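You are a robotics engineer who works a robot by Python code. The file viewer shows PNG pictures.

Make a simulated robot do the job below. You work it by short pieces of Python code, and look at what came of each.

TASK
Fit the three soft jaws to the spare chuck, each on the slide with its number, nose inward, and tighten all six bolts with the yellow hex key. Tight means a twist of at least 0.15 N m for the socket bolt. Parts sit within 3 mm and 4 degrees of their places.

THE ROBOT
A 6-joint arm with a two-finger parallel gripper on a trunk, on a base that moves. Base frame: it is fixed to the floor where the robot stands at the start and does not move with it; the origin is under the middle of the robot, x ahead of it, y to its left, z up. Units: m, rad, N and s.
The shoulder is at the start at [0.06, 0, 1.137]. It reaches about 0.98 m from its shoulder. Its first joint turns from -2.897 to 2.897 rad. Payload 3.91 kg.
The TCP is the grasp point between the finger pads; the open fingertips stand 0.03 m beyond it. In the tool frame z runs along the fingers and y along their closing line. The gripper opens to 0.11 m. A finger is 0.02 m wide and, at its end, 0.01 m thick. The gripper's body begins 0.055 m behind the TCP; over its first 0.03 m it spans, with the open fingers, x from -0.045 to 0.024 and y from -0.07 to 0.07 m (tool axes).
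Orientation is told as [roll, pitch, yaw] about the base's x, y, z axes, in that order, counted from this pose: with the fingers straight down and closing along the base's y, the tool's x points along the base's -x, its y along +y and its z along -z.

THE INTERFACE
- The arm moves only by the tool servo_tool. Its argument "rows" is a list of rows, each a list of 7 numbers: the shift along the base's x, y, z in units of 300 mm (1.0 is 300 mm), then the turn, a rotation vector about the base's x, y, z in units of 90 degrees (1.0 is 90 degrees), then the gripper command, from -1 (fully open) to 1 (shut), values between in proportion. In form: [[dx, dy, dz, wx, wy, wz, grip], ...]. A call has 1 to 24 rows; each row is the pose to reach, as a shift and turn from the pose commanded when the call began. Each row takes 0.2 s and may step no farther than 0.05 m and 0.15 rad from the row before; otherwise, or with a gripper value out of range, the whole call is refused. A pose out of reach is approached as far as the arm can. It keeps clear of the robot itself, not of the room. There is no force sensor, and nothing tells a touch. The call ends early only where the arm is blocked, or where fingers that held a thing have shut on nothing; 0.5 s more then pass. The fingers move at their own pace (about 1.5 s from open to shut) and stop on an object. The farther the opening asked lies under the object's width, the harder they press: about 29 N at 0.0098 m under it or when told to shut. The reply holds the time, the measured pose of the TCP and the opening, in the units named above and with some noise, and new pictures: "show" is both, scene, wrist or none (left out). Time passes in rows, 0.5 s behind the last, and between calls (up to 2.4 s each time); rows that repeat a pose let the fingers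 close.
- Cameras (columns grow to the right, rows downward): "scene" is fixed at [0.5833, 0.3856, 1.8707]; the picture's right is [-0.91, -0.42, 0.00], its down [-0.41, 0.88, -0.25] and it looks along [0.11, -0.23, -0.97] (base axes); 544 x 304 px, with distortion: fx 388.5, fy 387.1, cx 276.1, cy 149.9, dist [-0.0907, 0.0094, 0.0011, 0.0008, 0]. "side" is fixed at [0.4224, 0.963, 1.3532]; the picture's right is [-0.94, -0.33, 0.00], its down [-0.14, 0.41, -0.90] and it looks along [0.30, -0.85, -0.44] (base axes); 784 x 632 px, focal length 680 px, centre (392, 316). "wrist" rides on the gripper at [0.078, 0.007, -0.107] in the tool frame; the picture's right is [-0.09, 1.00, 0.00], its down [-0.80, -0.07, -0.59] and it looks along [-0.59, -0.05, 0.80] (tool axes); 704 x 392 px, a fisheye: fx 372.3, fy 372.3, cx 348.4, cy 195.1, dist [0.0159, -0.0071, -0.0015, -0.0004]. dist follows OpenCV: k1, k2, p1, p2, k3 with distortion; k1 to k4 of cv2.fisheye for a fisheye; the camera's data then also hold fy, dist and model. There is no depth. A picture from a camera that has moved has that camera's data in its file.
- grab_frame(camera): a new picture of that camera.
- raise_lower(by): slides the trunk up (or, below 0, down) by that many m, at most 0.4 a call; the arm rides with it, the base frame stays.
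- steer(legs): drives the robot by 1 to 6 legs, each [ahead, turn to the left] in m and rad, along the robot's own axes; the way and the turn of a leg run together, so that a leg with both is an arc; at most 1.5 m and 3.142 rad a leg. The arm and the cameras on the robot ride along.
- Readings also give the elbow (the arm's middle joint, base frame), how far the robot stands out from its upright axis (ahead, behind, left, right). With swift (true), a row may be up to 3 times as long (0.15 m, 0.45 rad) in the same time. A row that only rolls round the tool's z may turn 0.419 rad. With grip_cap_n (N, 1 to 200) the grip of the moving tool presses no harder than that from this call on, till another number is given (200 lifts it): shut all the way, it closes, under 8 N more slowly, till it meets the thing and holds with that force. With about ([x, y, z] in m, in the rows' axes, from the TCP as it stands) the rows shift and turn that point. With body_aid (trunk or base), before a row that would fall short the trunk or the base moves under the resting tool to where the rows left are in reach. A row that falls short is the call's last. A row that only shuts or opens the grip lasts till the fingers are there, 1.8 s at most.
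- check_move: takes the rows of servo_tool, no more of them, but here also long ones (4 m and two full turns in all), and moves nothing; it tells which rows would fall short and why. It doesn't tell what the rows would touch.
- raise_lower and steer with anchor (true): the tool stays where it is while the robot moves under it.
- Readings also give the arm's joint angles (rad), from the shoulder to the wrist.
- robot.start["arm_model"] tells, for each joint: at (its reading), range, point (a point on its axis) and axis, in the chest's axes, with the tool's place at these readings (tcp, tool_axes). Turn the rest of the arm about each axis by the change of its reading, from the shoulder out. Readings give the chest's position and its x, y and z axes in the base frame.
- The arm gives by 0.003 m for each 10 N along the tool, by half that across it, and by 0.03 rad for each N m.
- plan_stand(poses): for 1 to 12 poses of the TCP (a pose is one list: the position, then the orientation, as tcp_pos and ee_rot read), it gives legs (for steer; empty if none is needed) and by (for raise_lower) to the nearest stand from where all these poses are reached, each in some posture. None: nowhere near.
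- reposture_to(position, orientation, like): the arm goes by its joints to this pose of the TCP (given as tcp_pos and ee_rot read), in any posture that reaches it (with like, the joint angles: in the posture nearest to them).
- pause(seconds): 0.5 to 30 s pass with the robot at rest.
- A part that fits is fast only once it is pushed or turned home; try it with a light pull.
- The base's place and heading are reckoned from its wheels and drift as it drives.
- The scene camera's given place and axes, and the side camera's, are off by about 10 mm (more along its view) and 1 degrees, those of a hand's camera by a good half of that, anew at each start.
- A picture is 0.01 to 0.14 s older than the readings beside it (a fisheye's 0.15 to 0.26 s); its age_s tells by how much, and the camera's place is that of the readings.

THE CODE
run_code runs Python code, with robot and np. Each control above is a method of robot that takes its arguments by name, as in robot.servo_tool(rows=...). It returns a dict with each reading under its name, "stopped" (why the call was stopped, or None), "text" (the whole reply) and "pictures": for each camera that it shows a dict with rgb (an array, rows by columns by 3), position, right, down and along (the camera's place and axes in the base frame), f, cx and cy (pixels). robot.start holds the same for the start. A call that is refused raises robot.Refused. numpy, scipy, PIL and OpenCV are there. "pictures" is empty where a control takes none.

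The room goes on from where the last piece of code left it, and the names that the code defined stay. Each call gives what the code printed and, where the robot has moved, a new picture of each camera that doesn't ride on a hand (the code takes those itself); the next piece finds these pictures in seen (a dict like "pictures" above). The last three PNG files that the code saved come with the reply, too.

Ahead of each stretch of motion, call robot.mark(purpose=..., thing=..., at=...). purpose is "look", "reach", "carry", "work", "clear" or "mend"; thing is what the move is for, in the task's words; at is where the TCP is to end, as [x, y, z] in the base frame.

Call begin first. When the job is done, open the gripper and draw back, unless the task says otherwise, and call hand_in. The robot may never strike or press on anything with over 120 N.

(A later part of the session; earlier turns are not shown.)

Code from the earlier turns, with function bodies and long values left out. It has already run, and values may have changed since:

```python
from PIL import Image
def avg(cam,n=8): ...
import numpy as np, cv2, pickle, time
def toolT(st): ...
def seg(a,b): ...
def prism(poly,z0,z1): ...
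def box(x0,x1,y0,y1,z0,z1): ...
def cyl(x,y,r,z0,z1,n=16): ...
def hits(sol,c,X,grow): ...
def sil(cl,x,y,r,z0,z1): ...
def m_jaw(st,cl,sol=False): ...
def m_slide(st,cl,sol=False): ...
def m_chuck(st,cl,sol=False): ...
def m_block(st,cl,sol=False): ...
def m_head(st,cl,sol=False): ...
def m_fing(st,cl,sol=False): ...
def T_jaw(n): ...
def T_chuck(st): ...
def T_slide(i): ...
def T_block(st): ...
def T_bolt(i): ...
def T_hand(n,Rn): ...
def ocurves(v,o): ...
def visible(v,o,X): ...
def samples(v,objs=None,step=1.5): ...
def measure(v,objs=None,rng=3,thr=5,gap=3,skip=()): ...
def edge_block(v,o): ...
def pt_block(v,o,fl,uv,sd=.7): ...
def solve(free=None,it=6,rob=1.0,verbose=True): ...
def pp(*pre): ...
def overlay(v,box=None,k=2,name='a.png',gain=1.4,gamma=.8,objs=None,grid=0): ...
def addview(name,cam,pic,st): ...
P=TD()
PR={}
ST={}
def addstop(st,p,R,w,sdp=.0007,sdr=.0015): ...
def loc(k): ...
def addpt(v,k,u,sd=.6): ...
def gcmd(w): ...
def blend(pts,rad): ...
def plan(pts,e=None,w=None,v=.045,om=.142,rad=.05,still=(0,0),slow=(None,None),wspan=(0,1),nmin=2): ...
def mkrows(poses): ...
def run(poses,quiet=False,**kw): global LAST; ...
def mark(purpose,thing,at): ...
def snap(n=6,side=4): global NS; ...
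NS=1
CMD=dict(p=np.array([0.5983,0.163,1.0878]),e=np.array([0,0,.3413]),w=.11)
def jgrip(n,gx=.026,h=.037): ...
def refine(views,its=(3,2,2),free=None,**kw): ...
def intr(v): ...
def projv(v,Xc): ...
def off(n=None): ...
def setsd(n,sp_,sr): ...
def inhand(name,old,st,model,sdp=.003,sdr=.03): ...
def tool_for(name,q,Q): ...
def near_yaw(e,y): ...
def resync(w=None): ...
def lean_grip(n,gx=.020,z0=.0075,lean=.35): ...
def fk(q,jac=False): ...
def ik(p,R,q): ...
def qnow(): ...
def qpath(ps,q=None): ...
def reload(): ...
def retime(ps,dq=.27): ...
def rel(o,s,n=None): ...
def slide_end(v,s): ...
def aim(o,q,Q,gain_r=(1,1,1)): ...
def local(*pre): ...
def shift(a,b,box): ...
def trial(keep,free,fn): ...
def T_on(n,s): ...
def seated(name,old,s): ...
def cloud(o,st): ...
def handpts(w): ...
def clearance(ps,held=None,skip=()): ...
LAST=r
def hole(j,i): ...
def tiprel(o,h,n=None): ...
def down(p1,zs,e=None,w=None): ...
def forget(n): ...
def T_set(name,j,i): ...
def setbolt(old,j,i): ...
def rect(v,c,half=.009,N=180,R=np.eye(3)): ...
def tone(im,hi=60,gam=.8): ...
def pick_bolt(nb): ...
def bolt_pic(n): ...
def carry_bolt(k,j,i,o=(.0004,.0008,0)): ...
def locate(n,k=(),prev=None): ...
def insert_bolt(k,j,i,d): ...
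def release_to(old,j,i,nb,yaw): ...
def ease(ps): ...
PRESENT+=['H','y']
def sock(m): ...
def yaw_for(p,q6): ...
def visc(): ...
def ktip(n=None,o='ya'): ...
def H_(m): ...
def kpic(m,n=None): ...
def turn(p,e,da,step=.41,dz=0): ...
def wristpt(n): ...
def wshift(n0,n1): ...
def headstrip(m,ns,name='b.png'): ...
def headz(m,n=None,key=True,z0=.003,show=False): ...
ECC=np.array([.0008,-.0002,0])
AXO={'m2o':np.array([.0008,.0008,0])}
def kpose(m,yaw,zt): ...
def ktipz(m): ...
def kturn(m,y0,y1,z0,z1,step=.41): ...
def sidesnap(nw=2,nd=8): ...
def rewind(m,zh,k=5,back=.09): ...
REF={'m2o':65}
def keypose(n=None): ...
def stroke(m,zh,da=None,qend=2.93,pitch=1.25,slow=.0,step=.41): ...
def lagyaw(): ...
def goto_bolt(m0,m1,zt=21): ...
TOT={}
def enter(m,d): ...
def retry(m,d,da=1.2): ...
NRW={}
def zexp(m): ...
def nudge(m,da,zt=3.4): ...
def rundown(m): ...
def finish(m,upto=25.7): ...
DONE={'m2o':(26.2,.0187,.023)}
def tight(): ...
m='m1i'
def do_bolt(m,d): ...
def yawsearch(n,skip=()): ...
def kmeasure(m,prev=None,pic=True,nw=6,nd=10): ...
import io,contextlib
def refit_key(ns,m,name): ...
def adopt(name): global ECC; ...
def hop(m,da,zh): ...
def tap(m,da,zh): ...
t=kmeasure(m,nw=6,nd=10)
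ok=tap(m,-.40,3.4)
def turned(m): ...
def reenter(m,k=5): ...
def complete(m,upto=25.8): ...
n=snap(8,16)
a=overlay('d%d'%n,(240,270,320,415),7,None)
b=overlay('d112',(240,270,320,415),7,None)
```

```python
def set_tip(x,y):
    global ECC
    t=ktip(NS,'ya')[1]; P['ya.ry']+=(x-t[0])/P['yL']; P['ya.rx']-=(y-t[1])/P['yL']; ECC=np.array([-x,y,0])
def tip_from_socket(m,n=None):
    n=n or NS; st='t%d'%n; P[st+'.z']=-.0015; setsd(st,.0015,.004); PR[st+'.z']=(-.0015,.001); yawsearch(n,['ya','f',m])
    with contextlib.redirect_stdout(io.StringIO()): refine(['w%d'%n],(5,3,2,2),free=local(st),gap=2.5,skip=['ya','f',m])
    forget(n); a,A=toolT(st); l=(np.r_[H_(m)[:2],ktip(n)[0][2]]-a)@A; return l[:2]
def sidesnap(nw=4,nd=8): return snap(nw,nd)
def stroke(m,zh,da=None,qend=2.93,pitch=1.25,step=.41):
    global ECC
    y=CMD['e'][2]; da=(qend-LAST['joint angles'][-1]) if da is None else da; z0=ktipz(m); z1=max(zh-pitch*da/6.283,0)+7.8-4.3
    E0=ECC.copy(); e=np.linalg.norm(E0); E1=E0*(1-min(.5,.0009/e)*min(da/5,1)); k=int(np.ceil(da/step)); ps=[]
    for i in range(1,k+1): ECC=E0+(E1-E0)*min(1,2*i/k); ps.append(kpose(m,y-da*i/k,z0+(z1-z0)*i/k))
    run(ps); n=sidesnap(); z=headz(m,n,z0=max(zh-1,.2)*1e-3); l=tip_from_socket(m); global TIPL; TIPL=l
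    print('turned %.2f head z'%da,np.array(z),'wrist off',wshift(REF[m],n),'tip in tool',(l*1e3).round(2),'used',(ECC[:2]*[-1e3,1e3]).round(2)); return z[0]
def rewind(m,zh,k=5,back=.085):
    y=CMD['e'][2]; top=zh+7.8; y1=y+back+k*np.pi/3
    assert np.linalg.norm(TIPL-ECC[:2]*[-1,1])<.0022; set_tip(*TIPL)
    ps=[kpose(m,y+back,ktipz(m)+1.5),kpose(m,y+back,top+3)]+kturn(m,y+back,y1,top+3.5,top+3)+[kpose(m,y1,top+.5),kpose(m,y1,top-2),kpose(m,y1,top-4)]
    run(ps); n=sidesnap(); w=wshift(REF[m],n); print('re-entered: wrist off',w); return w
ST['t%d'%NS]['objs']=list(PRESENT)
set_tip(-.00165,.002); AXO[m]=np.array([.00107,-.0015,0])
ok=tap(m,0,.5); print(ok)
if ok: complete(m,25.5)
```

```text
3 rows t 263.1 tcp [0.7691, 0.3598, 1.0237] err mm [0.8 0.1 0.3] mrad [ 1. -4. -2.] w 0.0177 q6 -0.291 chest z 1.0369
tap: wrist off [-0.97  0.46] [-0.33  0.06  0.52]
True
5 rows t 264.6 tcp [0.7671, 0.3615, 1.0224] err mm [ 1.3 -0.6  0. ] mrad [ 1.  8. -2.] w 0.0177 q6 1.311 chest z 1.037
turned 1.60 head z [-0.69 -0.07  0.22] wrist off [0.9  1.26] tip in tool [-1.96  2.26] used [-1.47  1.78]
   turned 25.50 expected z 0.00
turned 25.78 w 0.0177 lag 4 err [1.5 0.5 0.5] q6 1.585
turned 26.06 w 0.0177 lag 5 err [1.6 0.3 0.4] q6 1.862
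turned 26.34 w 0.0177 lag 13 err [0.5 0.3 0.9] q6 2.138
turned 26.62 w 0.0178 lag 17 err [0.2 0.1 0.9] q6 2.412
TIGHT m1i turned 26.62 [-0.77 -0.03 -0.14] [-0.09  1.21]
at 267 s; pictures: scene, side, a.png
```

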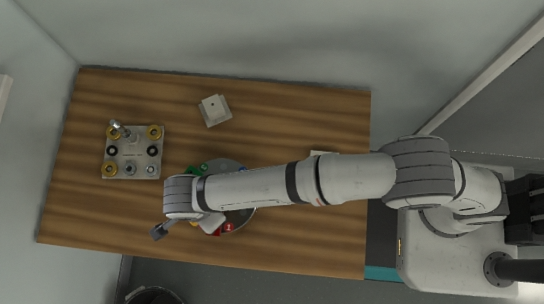

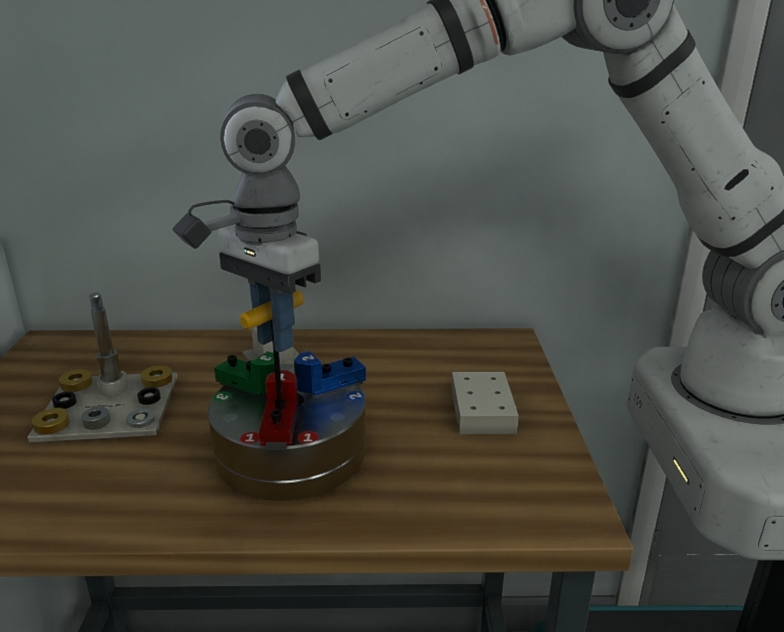

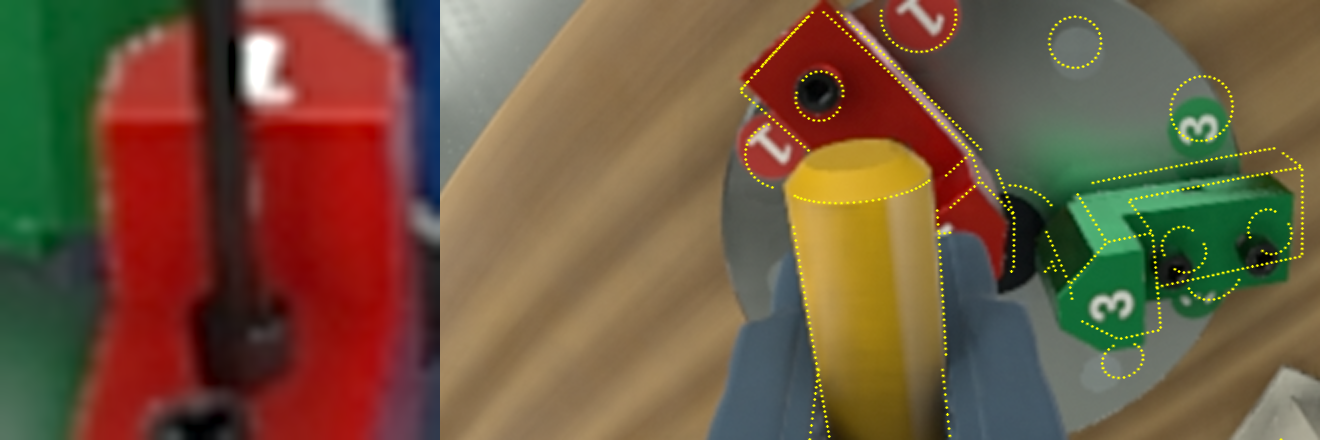

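```python
l=tip_from_socket(m); print(l*1e3); set_tip(*((l+TIPL)/2))
try: t=goto_bolt('m1i','m1o'); m='m1o'
except robot.Refused as ex: print(ex)
```

```text
[-1.5356  2.1946]
['15J1', '12m1o', '12m1o']
21 rows t 271.8 tcp [0.759, 0.3962, 1.0331] err mm [ 0.7  1.5 -0.6] mrad [ 5.  1. -5.] w 0.0175 q6 -2.925 chest z 1.0369
n 122 yaw 3.47 lag 0.005 tip-hole: wrist [-0.52  0.07 15.78] (u -0.47) side u 0.05 -> [-0.28  0.16 15.78] head [4.87 0.22 0.01] cmd-hole [ -0.13   4.17 127.4 ]
side: head/key px [4.87 0.22 0.01] key [ 98.6 345.3 349.4]
at 272 s; pictures: scene, side, a.png
```

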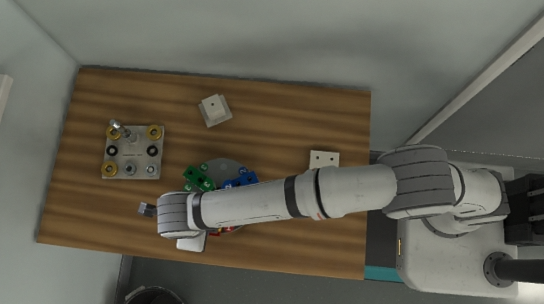

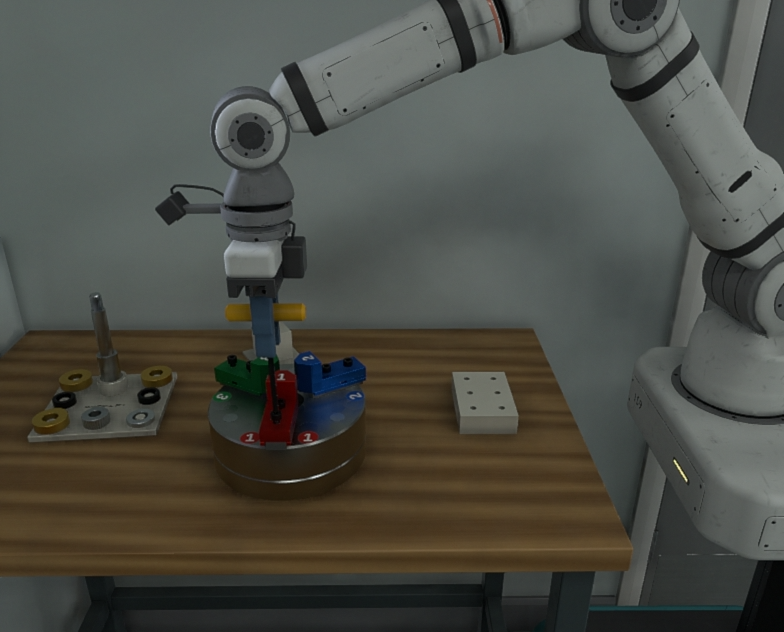

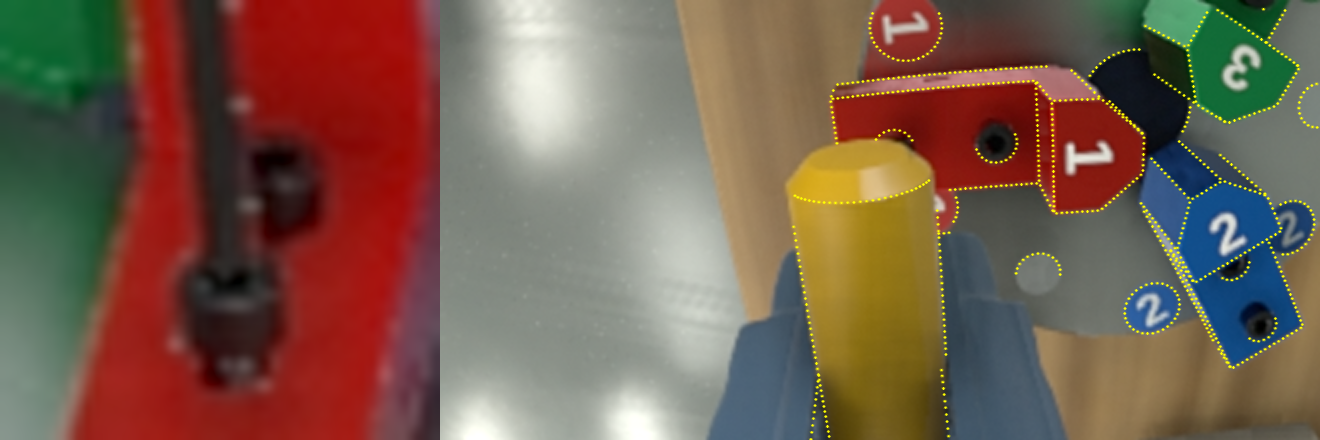

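```python
import inspect
ok=enter(m,np.array([0.1,-0.1])); print(ok, LAST['grip_width'], LAST['joint angles'][-1])
```

```text
9 rows t 274.0 tcp [0.7624, 0.3942, 1.0301] err mm [2.1 2.2 2.4] mrad [2. 2. 5.] w 0.0175 q6 -1.737 chest z 1.037
entered: wrist off [0.5  2.53] [4.41 0.11 1.56]
False 0.0175 -1.737
at 274 s; pictures: scene, side
```

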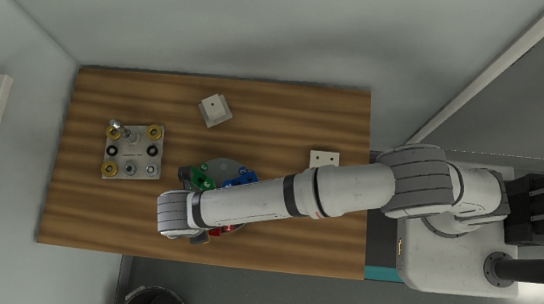

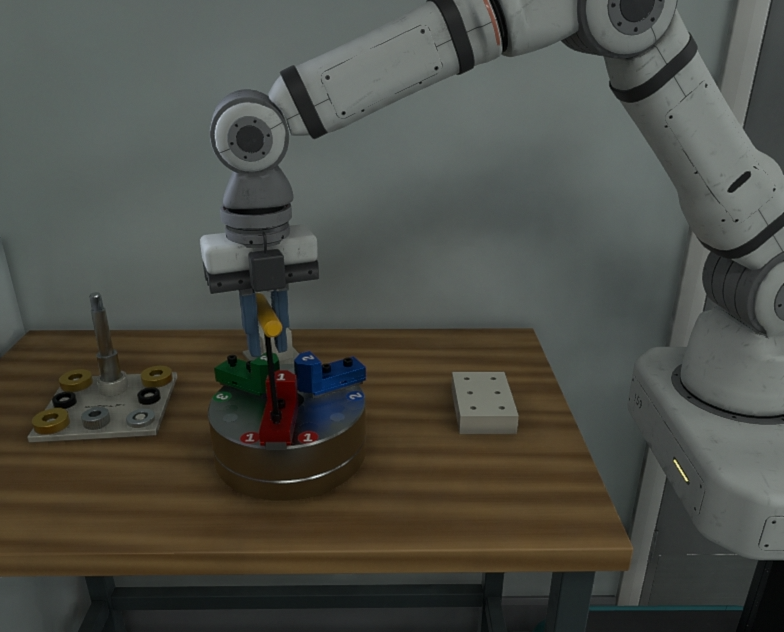

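```python
n=snap(6,8); print(wshift(REF[m],n), headz(m,n,z0=.005)); kpic(m)
```

```text
[0.5  2.54] (np.float64(4.39), np.float64(0.09), np.float64(1.55))
at 274 s; pictures: a.png
```

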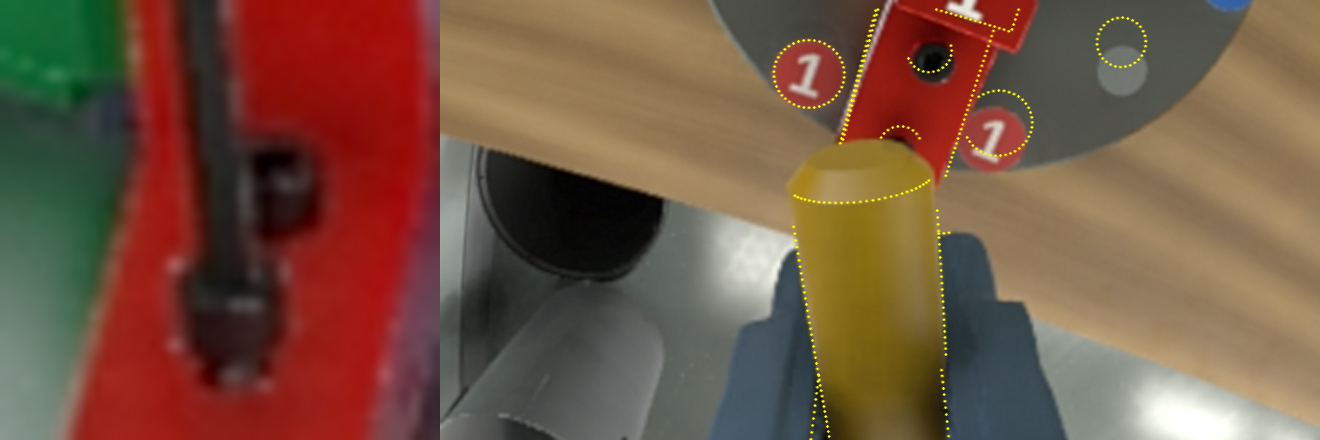

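```python
ok=tap(m,.38,4.8); TOT[m]+=.38; print(ok, LAST['grip_width'], LAST['joint angles'][-1], turned(m))
```

```text
4 rows t 274.9 tcp [0.7618, 0.3951, 1.0318] err mm [1.7 2.1 4.3] mrad [7. 1. 2.] w 0.0175 q6 -2.115 chest z 1.0371
tap: wrist off [-0.12  2.66] [4.45 0.14 1.88]
False 0.0175 -2.115 1.1999999999999997
at 275 s; pictures: scene, side
```

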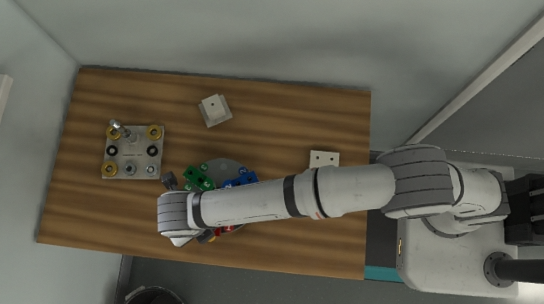

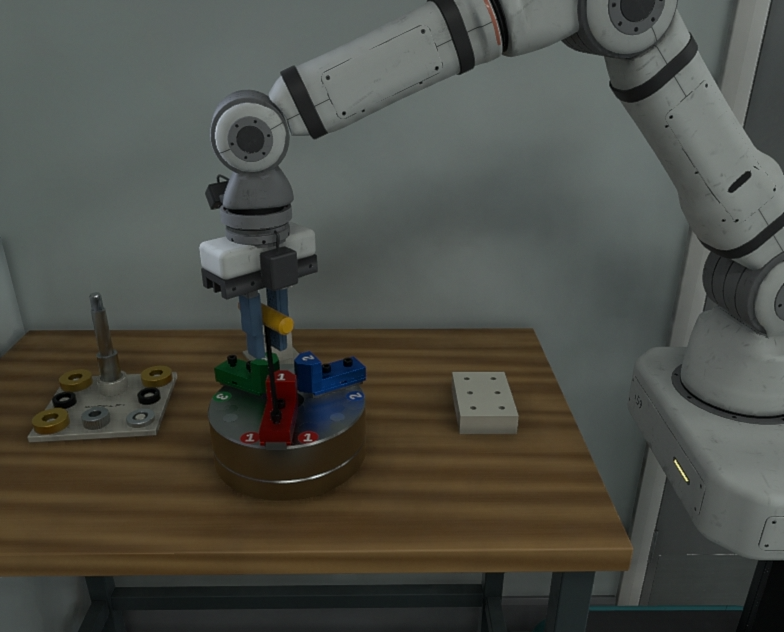

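```python
t=kmeasure(m)
```

```text
n 126 yaw 2.65 lag -0.003 tip-hole: wrist [ 0.18 -0.18 12.05] (u 0.11) side u -2.09 -> [-0.86 -0.54 12.05] head [4.46 0.14 1.88] cmd-hole [  1.63   2.53 121.2 ]
at 275 s; pictures: a.png
```

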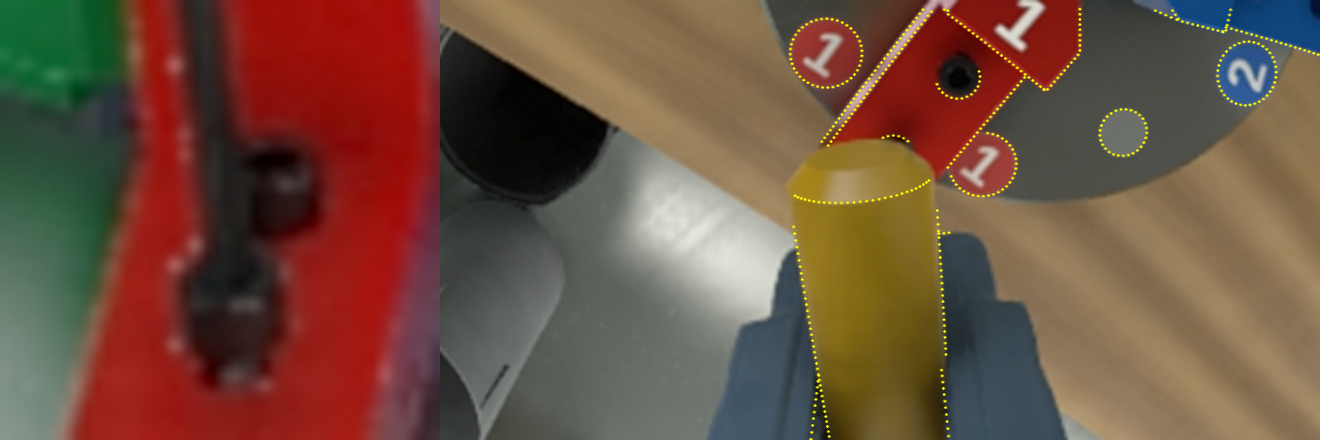

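```python
def feel(m,zc,da=1.4,light=.8):
    y=CMD['e'][2]
    ps=kturn(m,y,y-da,zc-light,zc-light-.35,.2)+kturn(m,y-da,y-da-.4,zc-light-.35,zc-3.2,.2)
    run(ps); n=sidesnap(); w=wshift(REF[m],n); print('feel: wrist off',w,np.array(headz(m,n,z0=.004))); return w[1]<2.0
ok=feel(m,11.5); print(ok, LAST['grip_width'], LAST['joint angles'][-1], turned(m))
```

```text
9 rows t 277.2 tcp [0.7573, 0.3895, 1.029] err mm [-0.7  0.4  2. ] mrad [ 1. -1. -7.] w 0.0175 q6 -0.307 chest z 1.0371
feel: wrist off [-0.28  2.63] [4.33 0.08 1.63]
False 0.0175 -0.307 2.9999999999999996
at 277 s; pictures: scene, side
```

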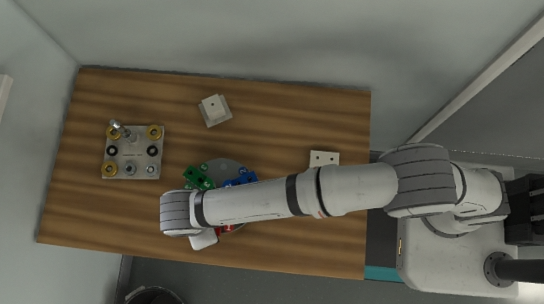

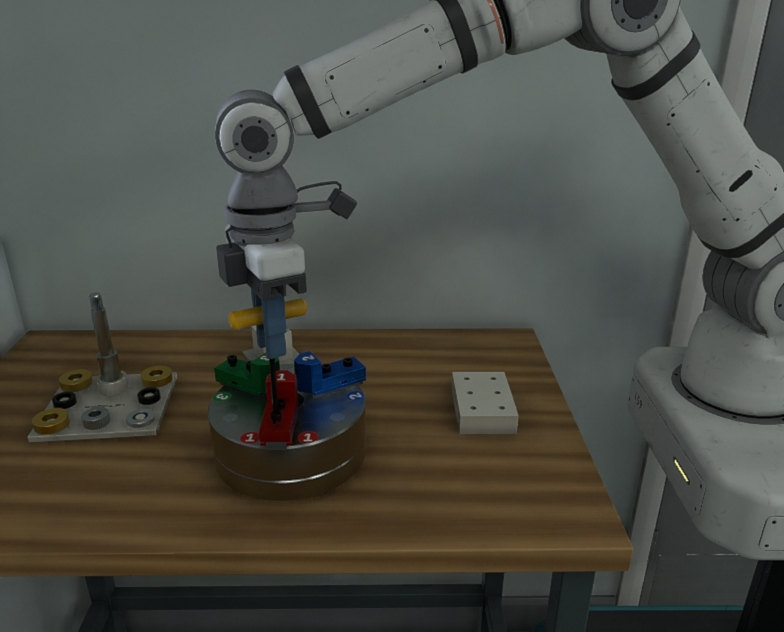

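```python
z=stroke(m,zexp(m)); print(turned(m), zexp(m), LAST['grip_width'])
```

```text
8 rows t 279.2 tcp [0.758, 0.3956, 1.0292] err mm [0.7 1.5 3.2] mrad [ 2.  2. -4.] w 0.0175 q6 2.936 chest z 1.0371
turned 3.24 head z [3.37 0.05 1.7 ] wrist off [0.4  3.02] tip in tool [-1.88  2.4 ] used [-1.39  1.77]
6.237 3.809151679134171 0.0175
at 279 s; pictures: scene, side
```

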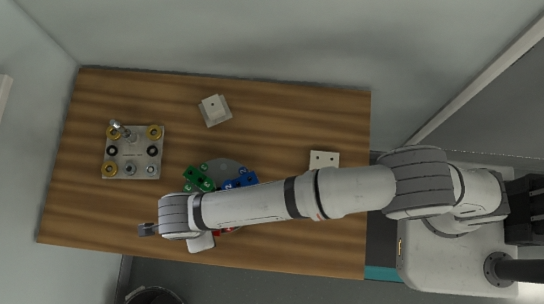

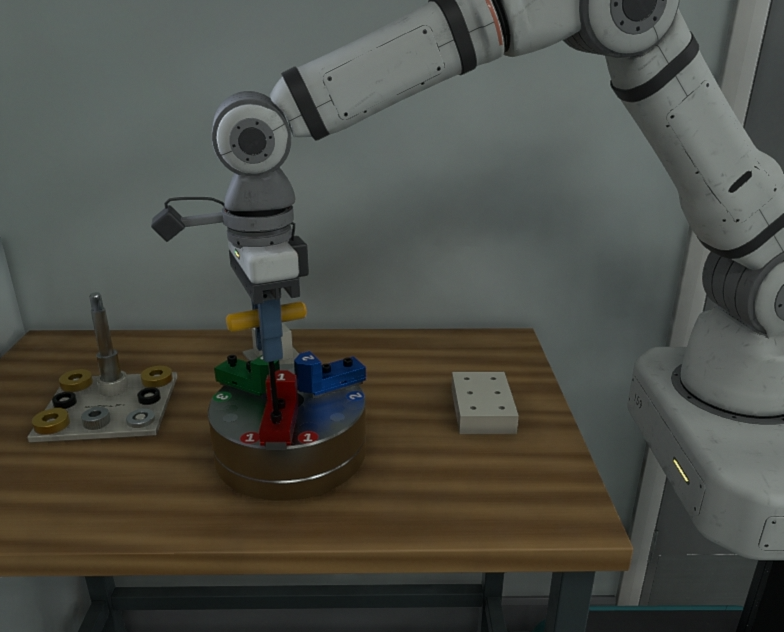

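```python
def rewind2(m,k,dphi):
    """re-entry when the key rode in the chamfer: lift straight, wind back k sixths plus dphi"""
    zh=zexp(m); y=CMD['e'][2]; top=zh+7.8; y1=y+dphi+k*np.pi/3
    assert np.linalg.norm(TIPL-ECC[:2]*[-1,1])<.0022; set_tip(*TIPL)
    ps=[kpose(m,y,top-1),kpose(m,y,top+2.5)]+kturn(m,y,y1,top+3.5,top+3)+[kpose(m,y1,top+.5),kpose(m,y1,top-2),kpose(m,y1,top-4)]
    run(ps); NRW[m]=NRW.get(m,0)+k; TOT[m]+=dphi
    n=sidesnap(); w=wshift(REF[m],n); l=tip_from_socket(m); print('re-entered: wrist off',w,'tip in tool if centred',(l*1e3).round(2),'turned %.2f'%turned(m)); return w
w=rewind2(m,5,.33); kpic(m)
```

```text
19 rows t 283.3 tcp [0.7605, 0.3958, 1.0248] err mm [ 1.2  1.4 -1.5] mrad [ 1.  1. -0.] w 0.0175 q6 -2.639 chest z 1.037
re-entered: wrist off [ 0.94 -0.82] tip in tool if centred [-2.22  2.02] turned 6.24
at 283 s; pictures: scene, side, a.png
```

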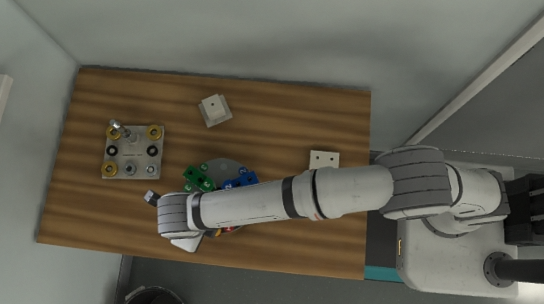

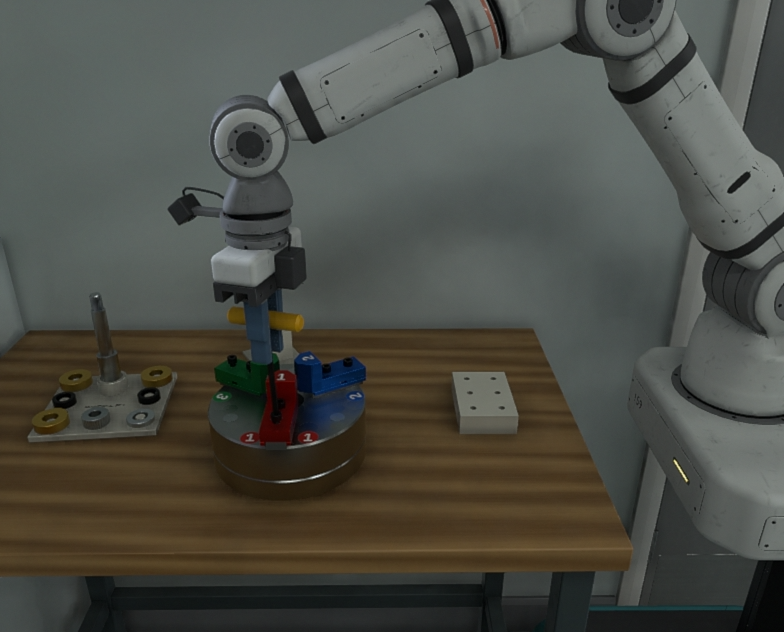

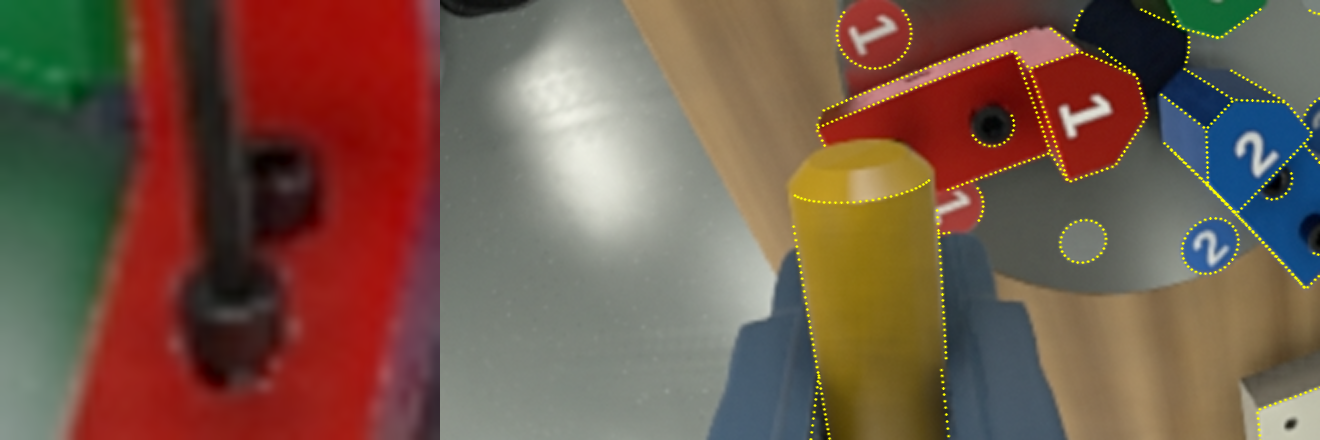

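```python
complete(m,25.8)
```

```text
14 rows t 286.5 tcp [0.7594, 0.3951, 1.0248] err mm [ 2.1  1.1 -0.1] mrad [1. 6. 3.] w 0.0175 q6 2.939 chest z 1.0371
turned 5.58 head z [2.61 0.12 1.63] wrist off [ 1.2  -0.25] tip in tool [-1.02  2.41] used [-1.32  1.69]
   turned 11.82 expected z 2.70
18 rows t 290.4 tcp [0.7594, 0.3942, 1.0263] err mm [0.4 0.2 1.1] mrad [ 1. -3.  1.] w 0.0175 q6 -2.377 chest z 1.0371
re-entered: wrist off [-1.34  0.15]
13 rows t 293.5 tcp [0.7581, 0.3951, 1.0226] err mm [ 1.2  1.6 -1.3] mrad [-1.  3.  4.] w 0.0175 q6 2.936 chest z 1.0371
turned 5.32 head z [1.64 0.09 1.57] wrist off [ 0.7  -0.49] tip in tool [-0.94  2.09] used [-0.67  1.58]
   turned 17.05 expected z 1.66
18 rows t 297.5 tcp [0.7597, 0.3942, 1.0231] err mm [ 0.8  0.5 -1.1] mrad [-4.  2.  4.] w 0.0175 q6 -2.384 chest z 1.0371
re-entered: wrist off [1.21 0.  ]
13 rows t 300.6 tcp [0.7586, 0.3941, 1.0228] err mm [ 1.5  0.9 -0. ] mrad [7. 7. 4.] w 0.0175 q6 2.929 chest z 1.0371
turned 5.32 head z [0.41 0.14 1.52] wrist off [1.26 0.38] tip in tool [-0.71  1.88] used [-0.57  1.27]
   turned 22.29 expected z 0.62
18 rows t 304.5 tcp [0.7597, 0.3947, 1.022] err mm [ 1.1  1.1 -1.1] mrad [ 0.  0. -2.] w 0.0175 q6 -2.377 chest z 1.0371
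re-entered: wrist off [ 0.47 -1.12]
10 rows t 307.0 tcp [0.7577, 0.3914, 1.0221] err mm [ 1.4  0.2 -0.1] mrad [-6.  5. 18.] w 0.018 q6 1.199 chest z 1.0371
turned 3.60 head z [0.01 0.17 1.23] wrist off [ 2.33 -0.63] tip in tool [-0.75  1.78] used [-0.48  1.27]
   turned 25.80 expected z 0.00
TIGHT m1o turned 25.80 [0.01 0.17 1.35] [ 2.34 -0.63]
at 307 s; pictures: scene, side, a.png
```

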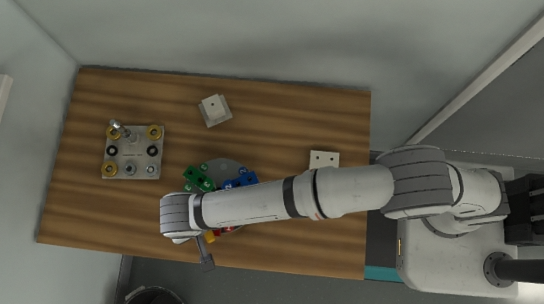

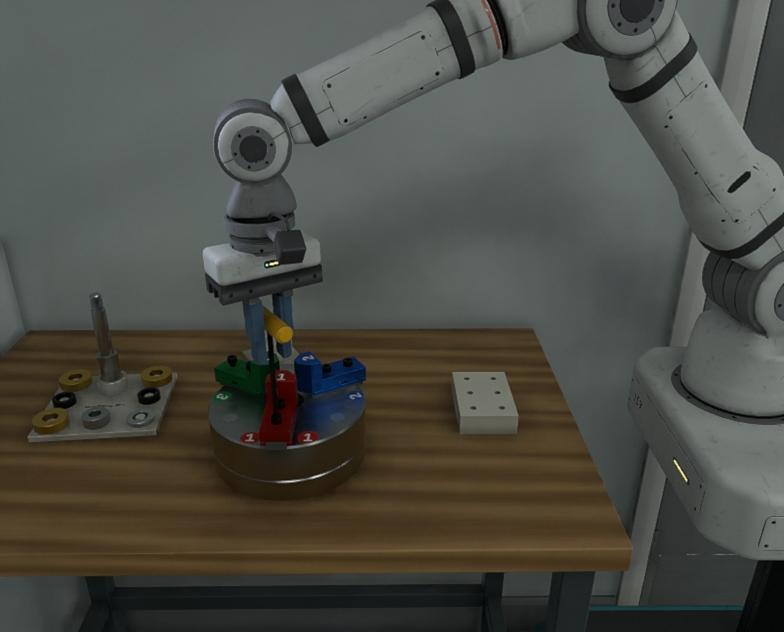

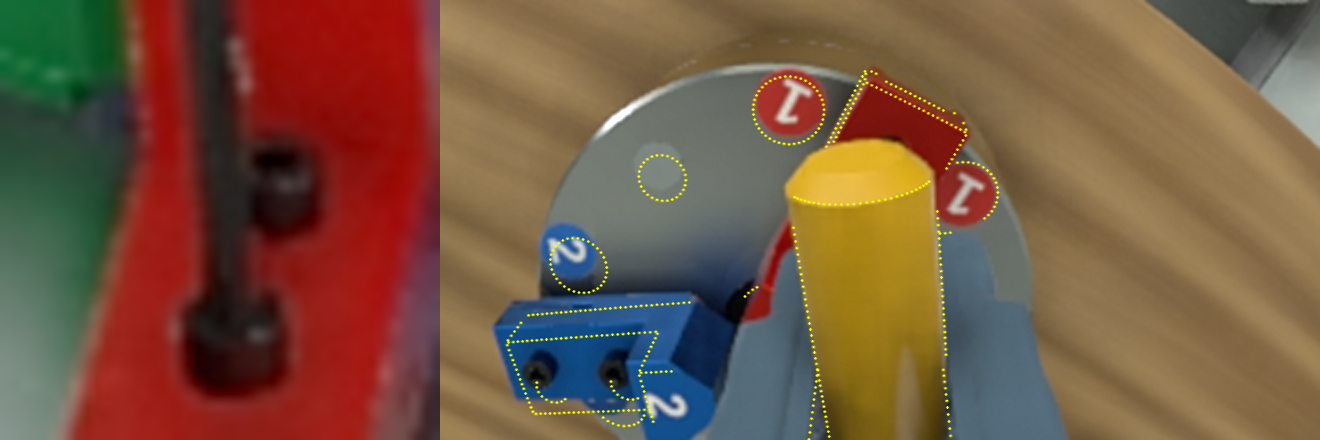

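```python
print(DONE)
rs=[robot.grab_frame(camera='scene') for _ in range(10)]
print([k for k in rs[0] if k!='pictures'])
if 'ee_rot' in rs[0]: print([round((r['ee_rot'][2]-CMD['e'][2]+np.pi)%(2*np.pi)-np.pi,3) for r in rs],[r['grip_width'] for r in rs])
print({k:H_(k).round(4) for k in ['m1o','m1i','m2o','m2i','m3i','m3o']}, AXO)
```

```text
{'m2o': (26.2, 0.0187, 0.023), 'm2i': (np.float64(26.259999999999998), 0.0183, np.float64(0.02512727909987286)), 'm1i': (np.float64(26.620000000000005), 0.0178, np.float64(0.017065372046796673)), 'm1o': (np.float64(25.800000000000004), 0.018, np.float64(0.01769228483673712))}
['stopped', 'text', 'taken']
{'m1o': array([0.7585, 0.3905, 0.9063]), 'm1i': array([0.7691, 0.3608, 0.9065]), 'm2o': array([0.7317, 0.2418, 0.9061]), 'm2i': array([0.7519, 0.266 , 0.9062]), 'm3i': array([0.8422, 0.2984, 0.9062]), 'm3o': array([0.8733, 0.2928, 0.9062])} {'m2o': array([0.0008, 0.0008, 0.    ]), 'm2i': array([0.0009, 0.0004, 0.    ]), 'm1i': array([ 0.0011, -0.0015,  0.    ]), 'm1o': array([ 0.001 , -0.0014,  0.    ])}
at 307 s; pictures: none, as the robot has not moved
```

```python
l=tip_from_socket(m); print(l*1e3,TIPL*1e3); set_tip(*((l+TIPL)/2))
AXO['m3i']=np.array([0.0003,0.0,0.])
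t=goto_bolt('m1o','m3i',38); m='m3i'
```

```text
[-0.759   1.7707] [-0.7471  1.7785]
['20m1o', '32m1i', '28J1', '16J1', '16J1', '16J1', '16J1', '16J3', '16J3', '16J3', '9J3']
23 rows t 311.8 tcp [0.8426, 0.3009, 1.0334] err mm [ 0.2  0.6 -0.2] mrad [ 0. -3. -3.] w 0.0176 q6 -2.923 chest z 1.0371
n 138 yaw 3.28 lag 0.003 tip-hole: wrist [ 0.61 -0.8  14.01] (u 0.31) side u 0.09 -> [ 0.51 -0.83 14.01] head [ 4.59 -0.79 -0.02] cmd-hole [  0.21   1.86 127.4 ]
side: head/key px [ 4.59 -0.79 -0.02] key [ 71.  345.4 347.5]
at 312 s; pictures: scene, side, a.png
```

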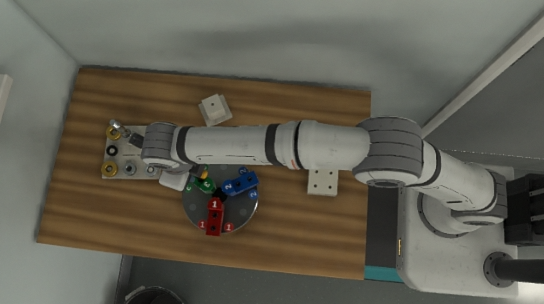

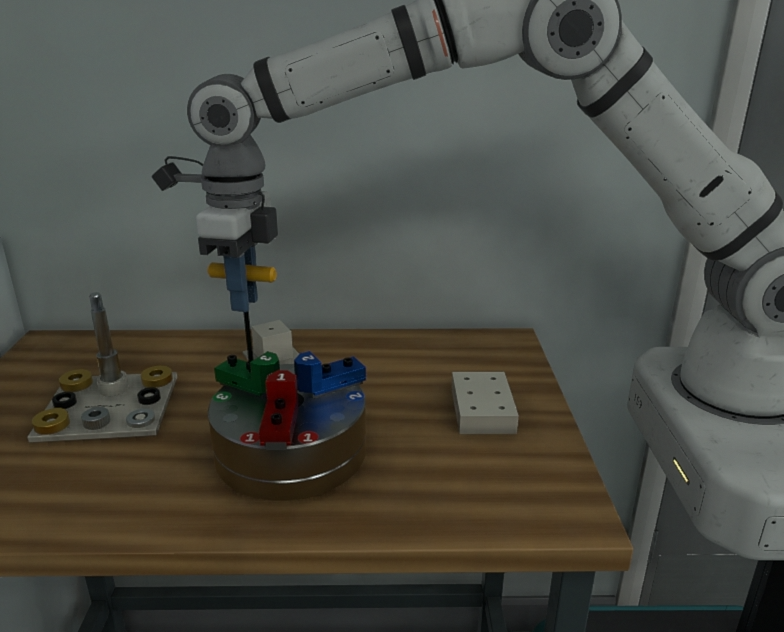

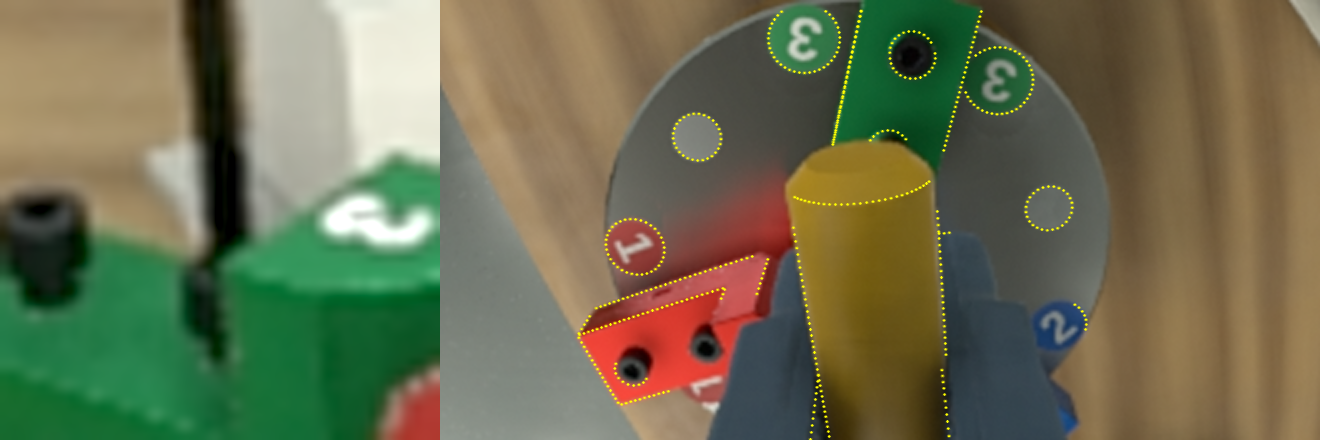

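```python
ok=enter(m,-0.85*t[:2]); l=tip_from_socket(m); print(ok, LAST['grip_width'], LAST['joint angles'][-1], 'tip in tool if centred',l*1e3,'model',ECC[:2]*[-1e3,1e3]); kpic(m)
```

```text
9 rows t 314.0 tcp [0.8437, 0.2994, 1.0305] err mm [0.3 0.  2.9] mrad [10. -4.  4.] w 0.0176 q6 -1.738 chest z 1.0372
entered: wrist off [-1.27  3.93] [ 4.29 -0.84 -0.32]
False 0.0176 -1.738 tip in tool if centred [-0.9714  1.9004] model [-0.7531  1.7746]
at 314 s; pictures: scene, side, a.png
```

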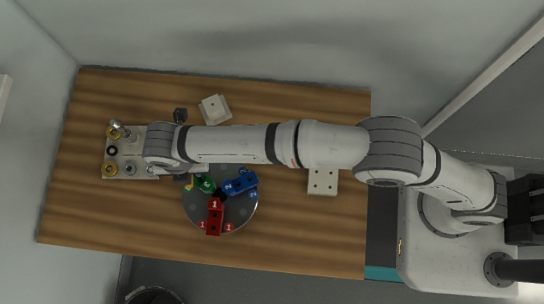

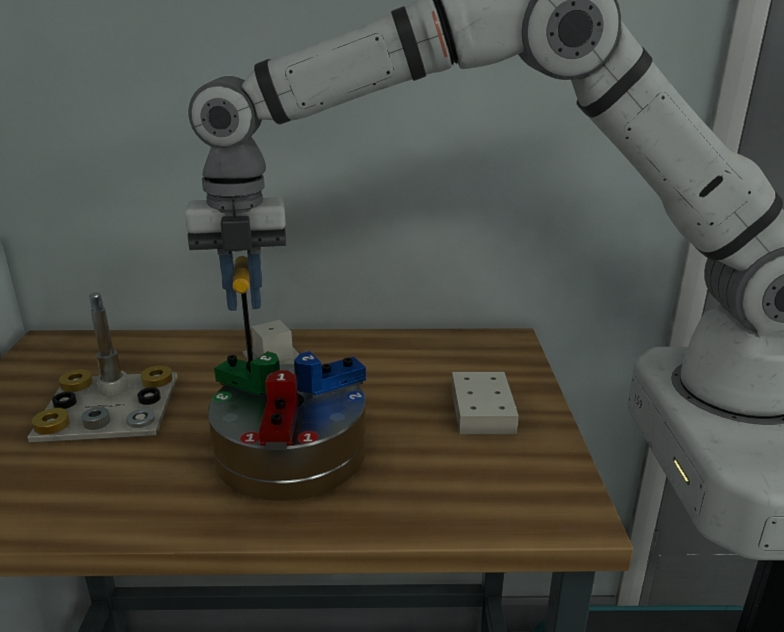

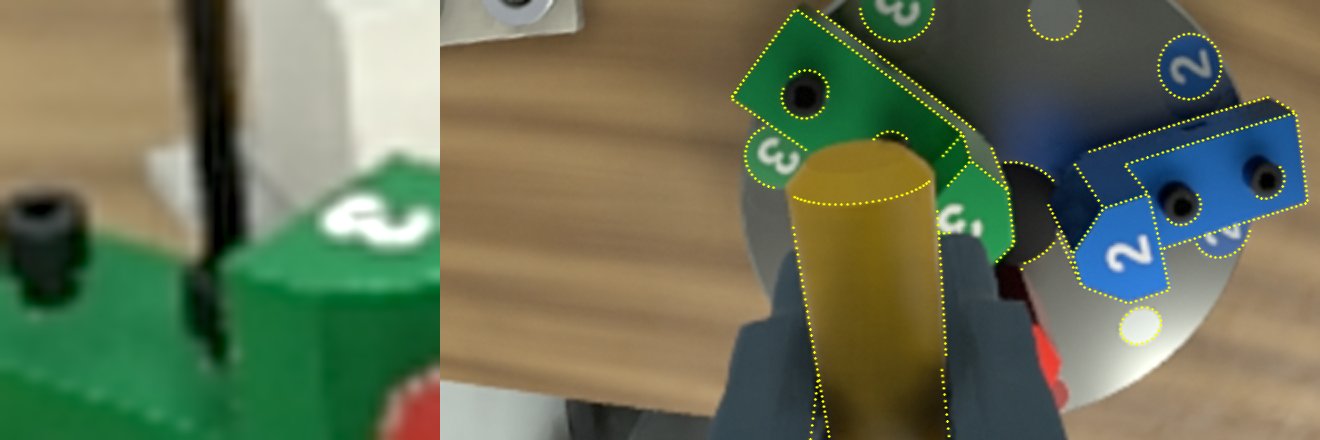

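```python
t=kmeasure(m,pic=False)
assert np.linalg.norm(t[:2])<.8
z=stroke(m,zexp(m)+.3); print(turned(m), zexp(m), LAST['grip_width']); t=kmeasure(m)
```

```text
n 140 yaw 2.08 lag 0.075 tip-hole: wrist [ 0.23 -0.12 12.19] (u 0.18) side u 0.49 -> [ 0.38 -0.07 12.19] head [ 4.23 -0.83 -0.33] cmd-hole [  1.19   0.91 121.4 ]
12 rows t 316.8 tcp [0.8428, 0.3019, 1.0246] err mm [ 1.5  1.7 -1.7] mrad [5. 1. 2.] w 0.0176 q6 2.934 chest z 1.0371
turned 4.67 head z [ 3.66 -0.91 -0.24] wrist off [0.14 1.04] tip in tool [-0.97  1.64] used [-0.42  1.  ]
5.868 3.882564061753939 0.0176
n 142 yaw -2.59 lag 0.103 tip-hole: wrist [0.25 0.02 8.43] (u 0.25) side u 0.37 -> [0.31 0.05 8.43] head [ 3.72 -0.91 -0.24] cmd-hole [ -0.89   1.78 120.08]
at 317 s; pictures: scene, side, a.png
```

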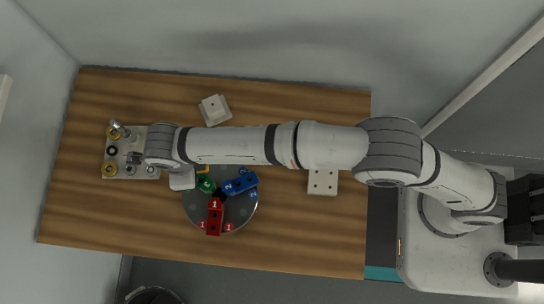

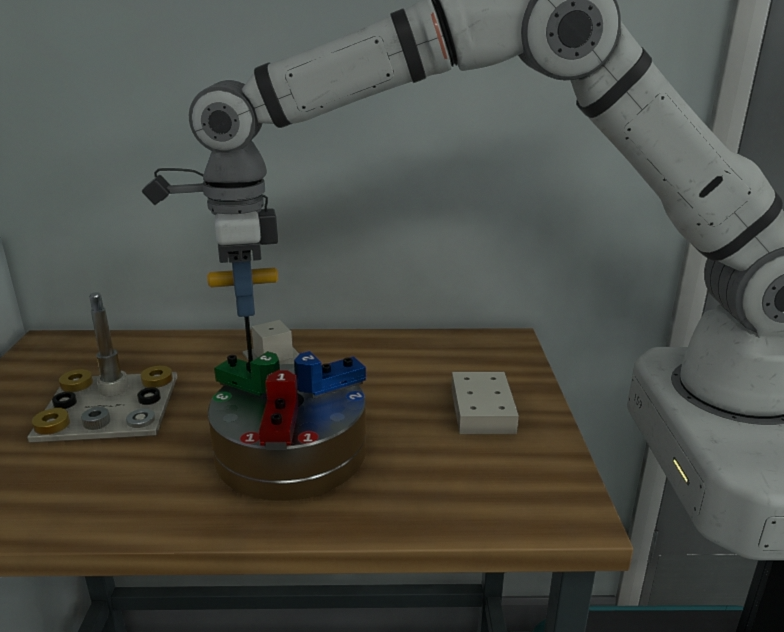

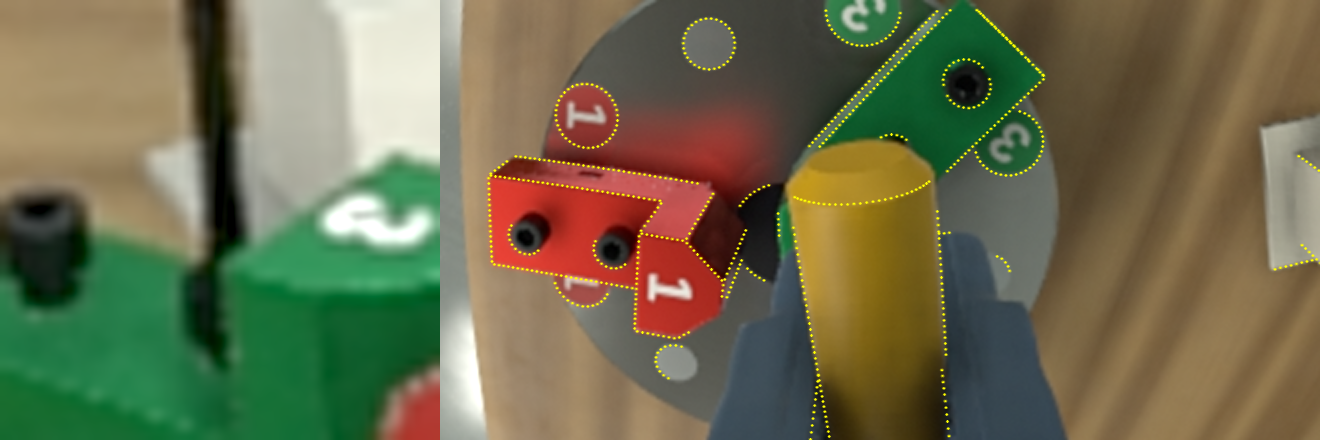

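```python
WB={REF['m3i']:0.8}
if '_wshift0' not in globals(): _wshift0=wshift
def wshift(n0,n1): return _wshift0(n0,n1)-np.array([0,WB.get(n0,0.)])
complete(m,25.8)
```

```text
18 rows t 320.6 tcp [0.8438, 0.3002, 1.0301] err mm [ 0.8 -0.1  3.8] mrad [-1.  4. -2.] w 0.0176 q6 -2.379 chest z 1.0369
re-entered: wrist off [0.78 4.26]
n 144 yaw 2.73 lag -0.002 tip-hole: wrist [-0.53 -1.32 12.59] (u -0.94) side u -0.36 -> [-0.26 -1.23 12.59] head [ 3.38 -0.9   0.33] cmd-hole [  0.81   1.83 120.08]
3 rows t 321.5 tcp [0.8433, 0.3004, 1.0301] err mm [ 0.1 -0.7  3.4] mrad [-1. -2. -1.] w 0.0176 q6 -2.381 chest z 1.0368
tap: wrist off [-0.81  3.81] [ 3.39 -0.9   0.25]
n 146 yaw 2.73 lag -0.002 tip-hole: wrist [-0.34 -1.16 12.57] (u -0.70) side u -0.26 -> [-0.13 -1.09 12.57] head [ 3.38 -0.89  0.25] cmd-hole [  0.99   2.69 120.5 ]
3 rows t 322.4 tcp [0.8437, 0.3022, 1.0271] err mm [0.4 0.3 0.4] mrad [-6.  1. -2.] w 0.0176 q6 -2.374 chest z 1.0367
tap: wrist off [ 0.69 -0.21] [ 3.38 -0.91 -0.41]
13 rows t 325.6 tcp [0.8411, 0.3021, 1.0245] err mm [-0.6  0.3 -0.4] mrad [3. 2. 4.] w 0.0176 q6 2.932 chest z 1.0367
turned 5.31 head z [ 2.6  -0.91 -0.26] wrist off [-0.33  0.59] tip in tool [-1.14  2.34] used [-0.51  0.87]
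   turned 11.10 expected z 2.84
18 rows t 329.5 tcp [0.8438, 0.3038, 1.0251] err mm [ 0.1  1.3 -0.1] mrad [-3. -1. -2.] w 0.0176 q6 -2.382 chest z 1.0367
re-entered: wrist off [ 0.02 -0.44]
13 rows t 332.6 tcp [0.8422, 0.3035, 1.0243] err mm [0.6 1.  0.4] mrad [-2. -1.  1.] w 0.0176 q6 2.936 chest z 1.0367
turned 5.32 head z [ 1.42 -0.96 -0.41] wrist off [-0.21  0.09] tip in tool [-2.41  1.95] used [-0.75  1.53]
   turned 16.33 expected z 1.80
18 rows t 336.5 tcp [0.8454, 0.3025, 1.0235] err mm [ 0.7  0.9 -0.7] mrad [ 1. -1. -2.] w 0.0176 q6 -2.386 chest z 1.0367
re-entered: wrist off [-0.54 -0.18]
13 rows t 339.5 tcp [0.8442, 0.3038, 1.0229] err mm [1.7 1.  0.1] mrad [-1. -3.  6.] w 0.0176 q6 2.939 chest z 1.0367
turned 5.33 head z [ 0.22 -1.   -0.54] wrist off [-0.28  0.14] tip in tool [-3.8   2.23] used [-1.71  1.39]
   turned 21.57 expected z 0.76
Traceback (most recent call last):
  File "code106", line 4, in <module>
    complete(m,25.8)
    ~~~~~~~~^^^^^^^^
  File "code89", line 15, in complete
    else: reenter(m,int(min(5,np.ceil((max(rem,0)+.9)/1.047))))
          ~~~~~~~^^^^^^^^^^^^^^^^^^^^^^^^^^^^^^^^^^^^^^^^^^^^^^
  File "code89", line 5, in reenter
    w=rewind(m,zexp(m),k); NRW[m]=NRW.get(m,0)+k; ok=w[1]<2.0
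  File "code91", line 19, in rewind
    assert np.linalg.norm(TIPL-ECC[:2]*[-1,1])<.0022; set_tip(*TIPL)
           ^^^^^^^^^^^^^^^^^^^^^^^^^^^^^^^^^^^^^^^^^
AssertionError
at 340 s; pictures: scene, side, a.png
```

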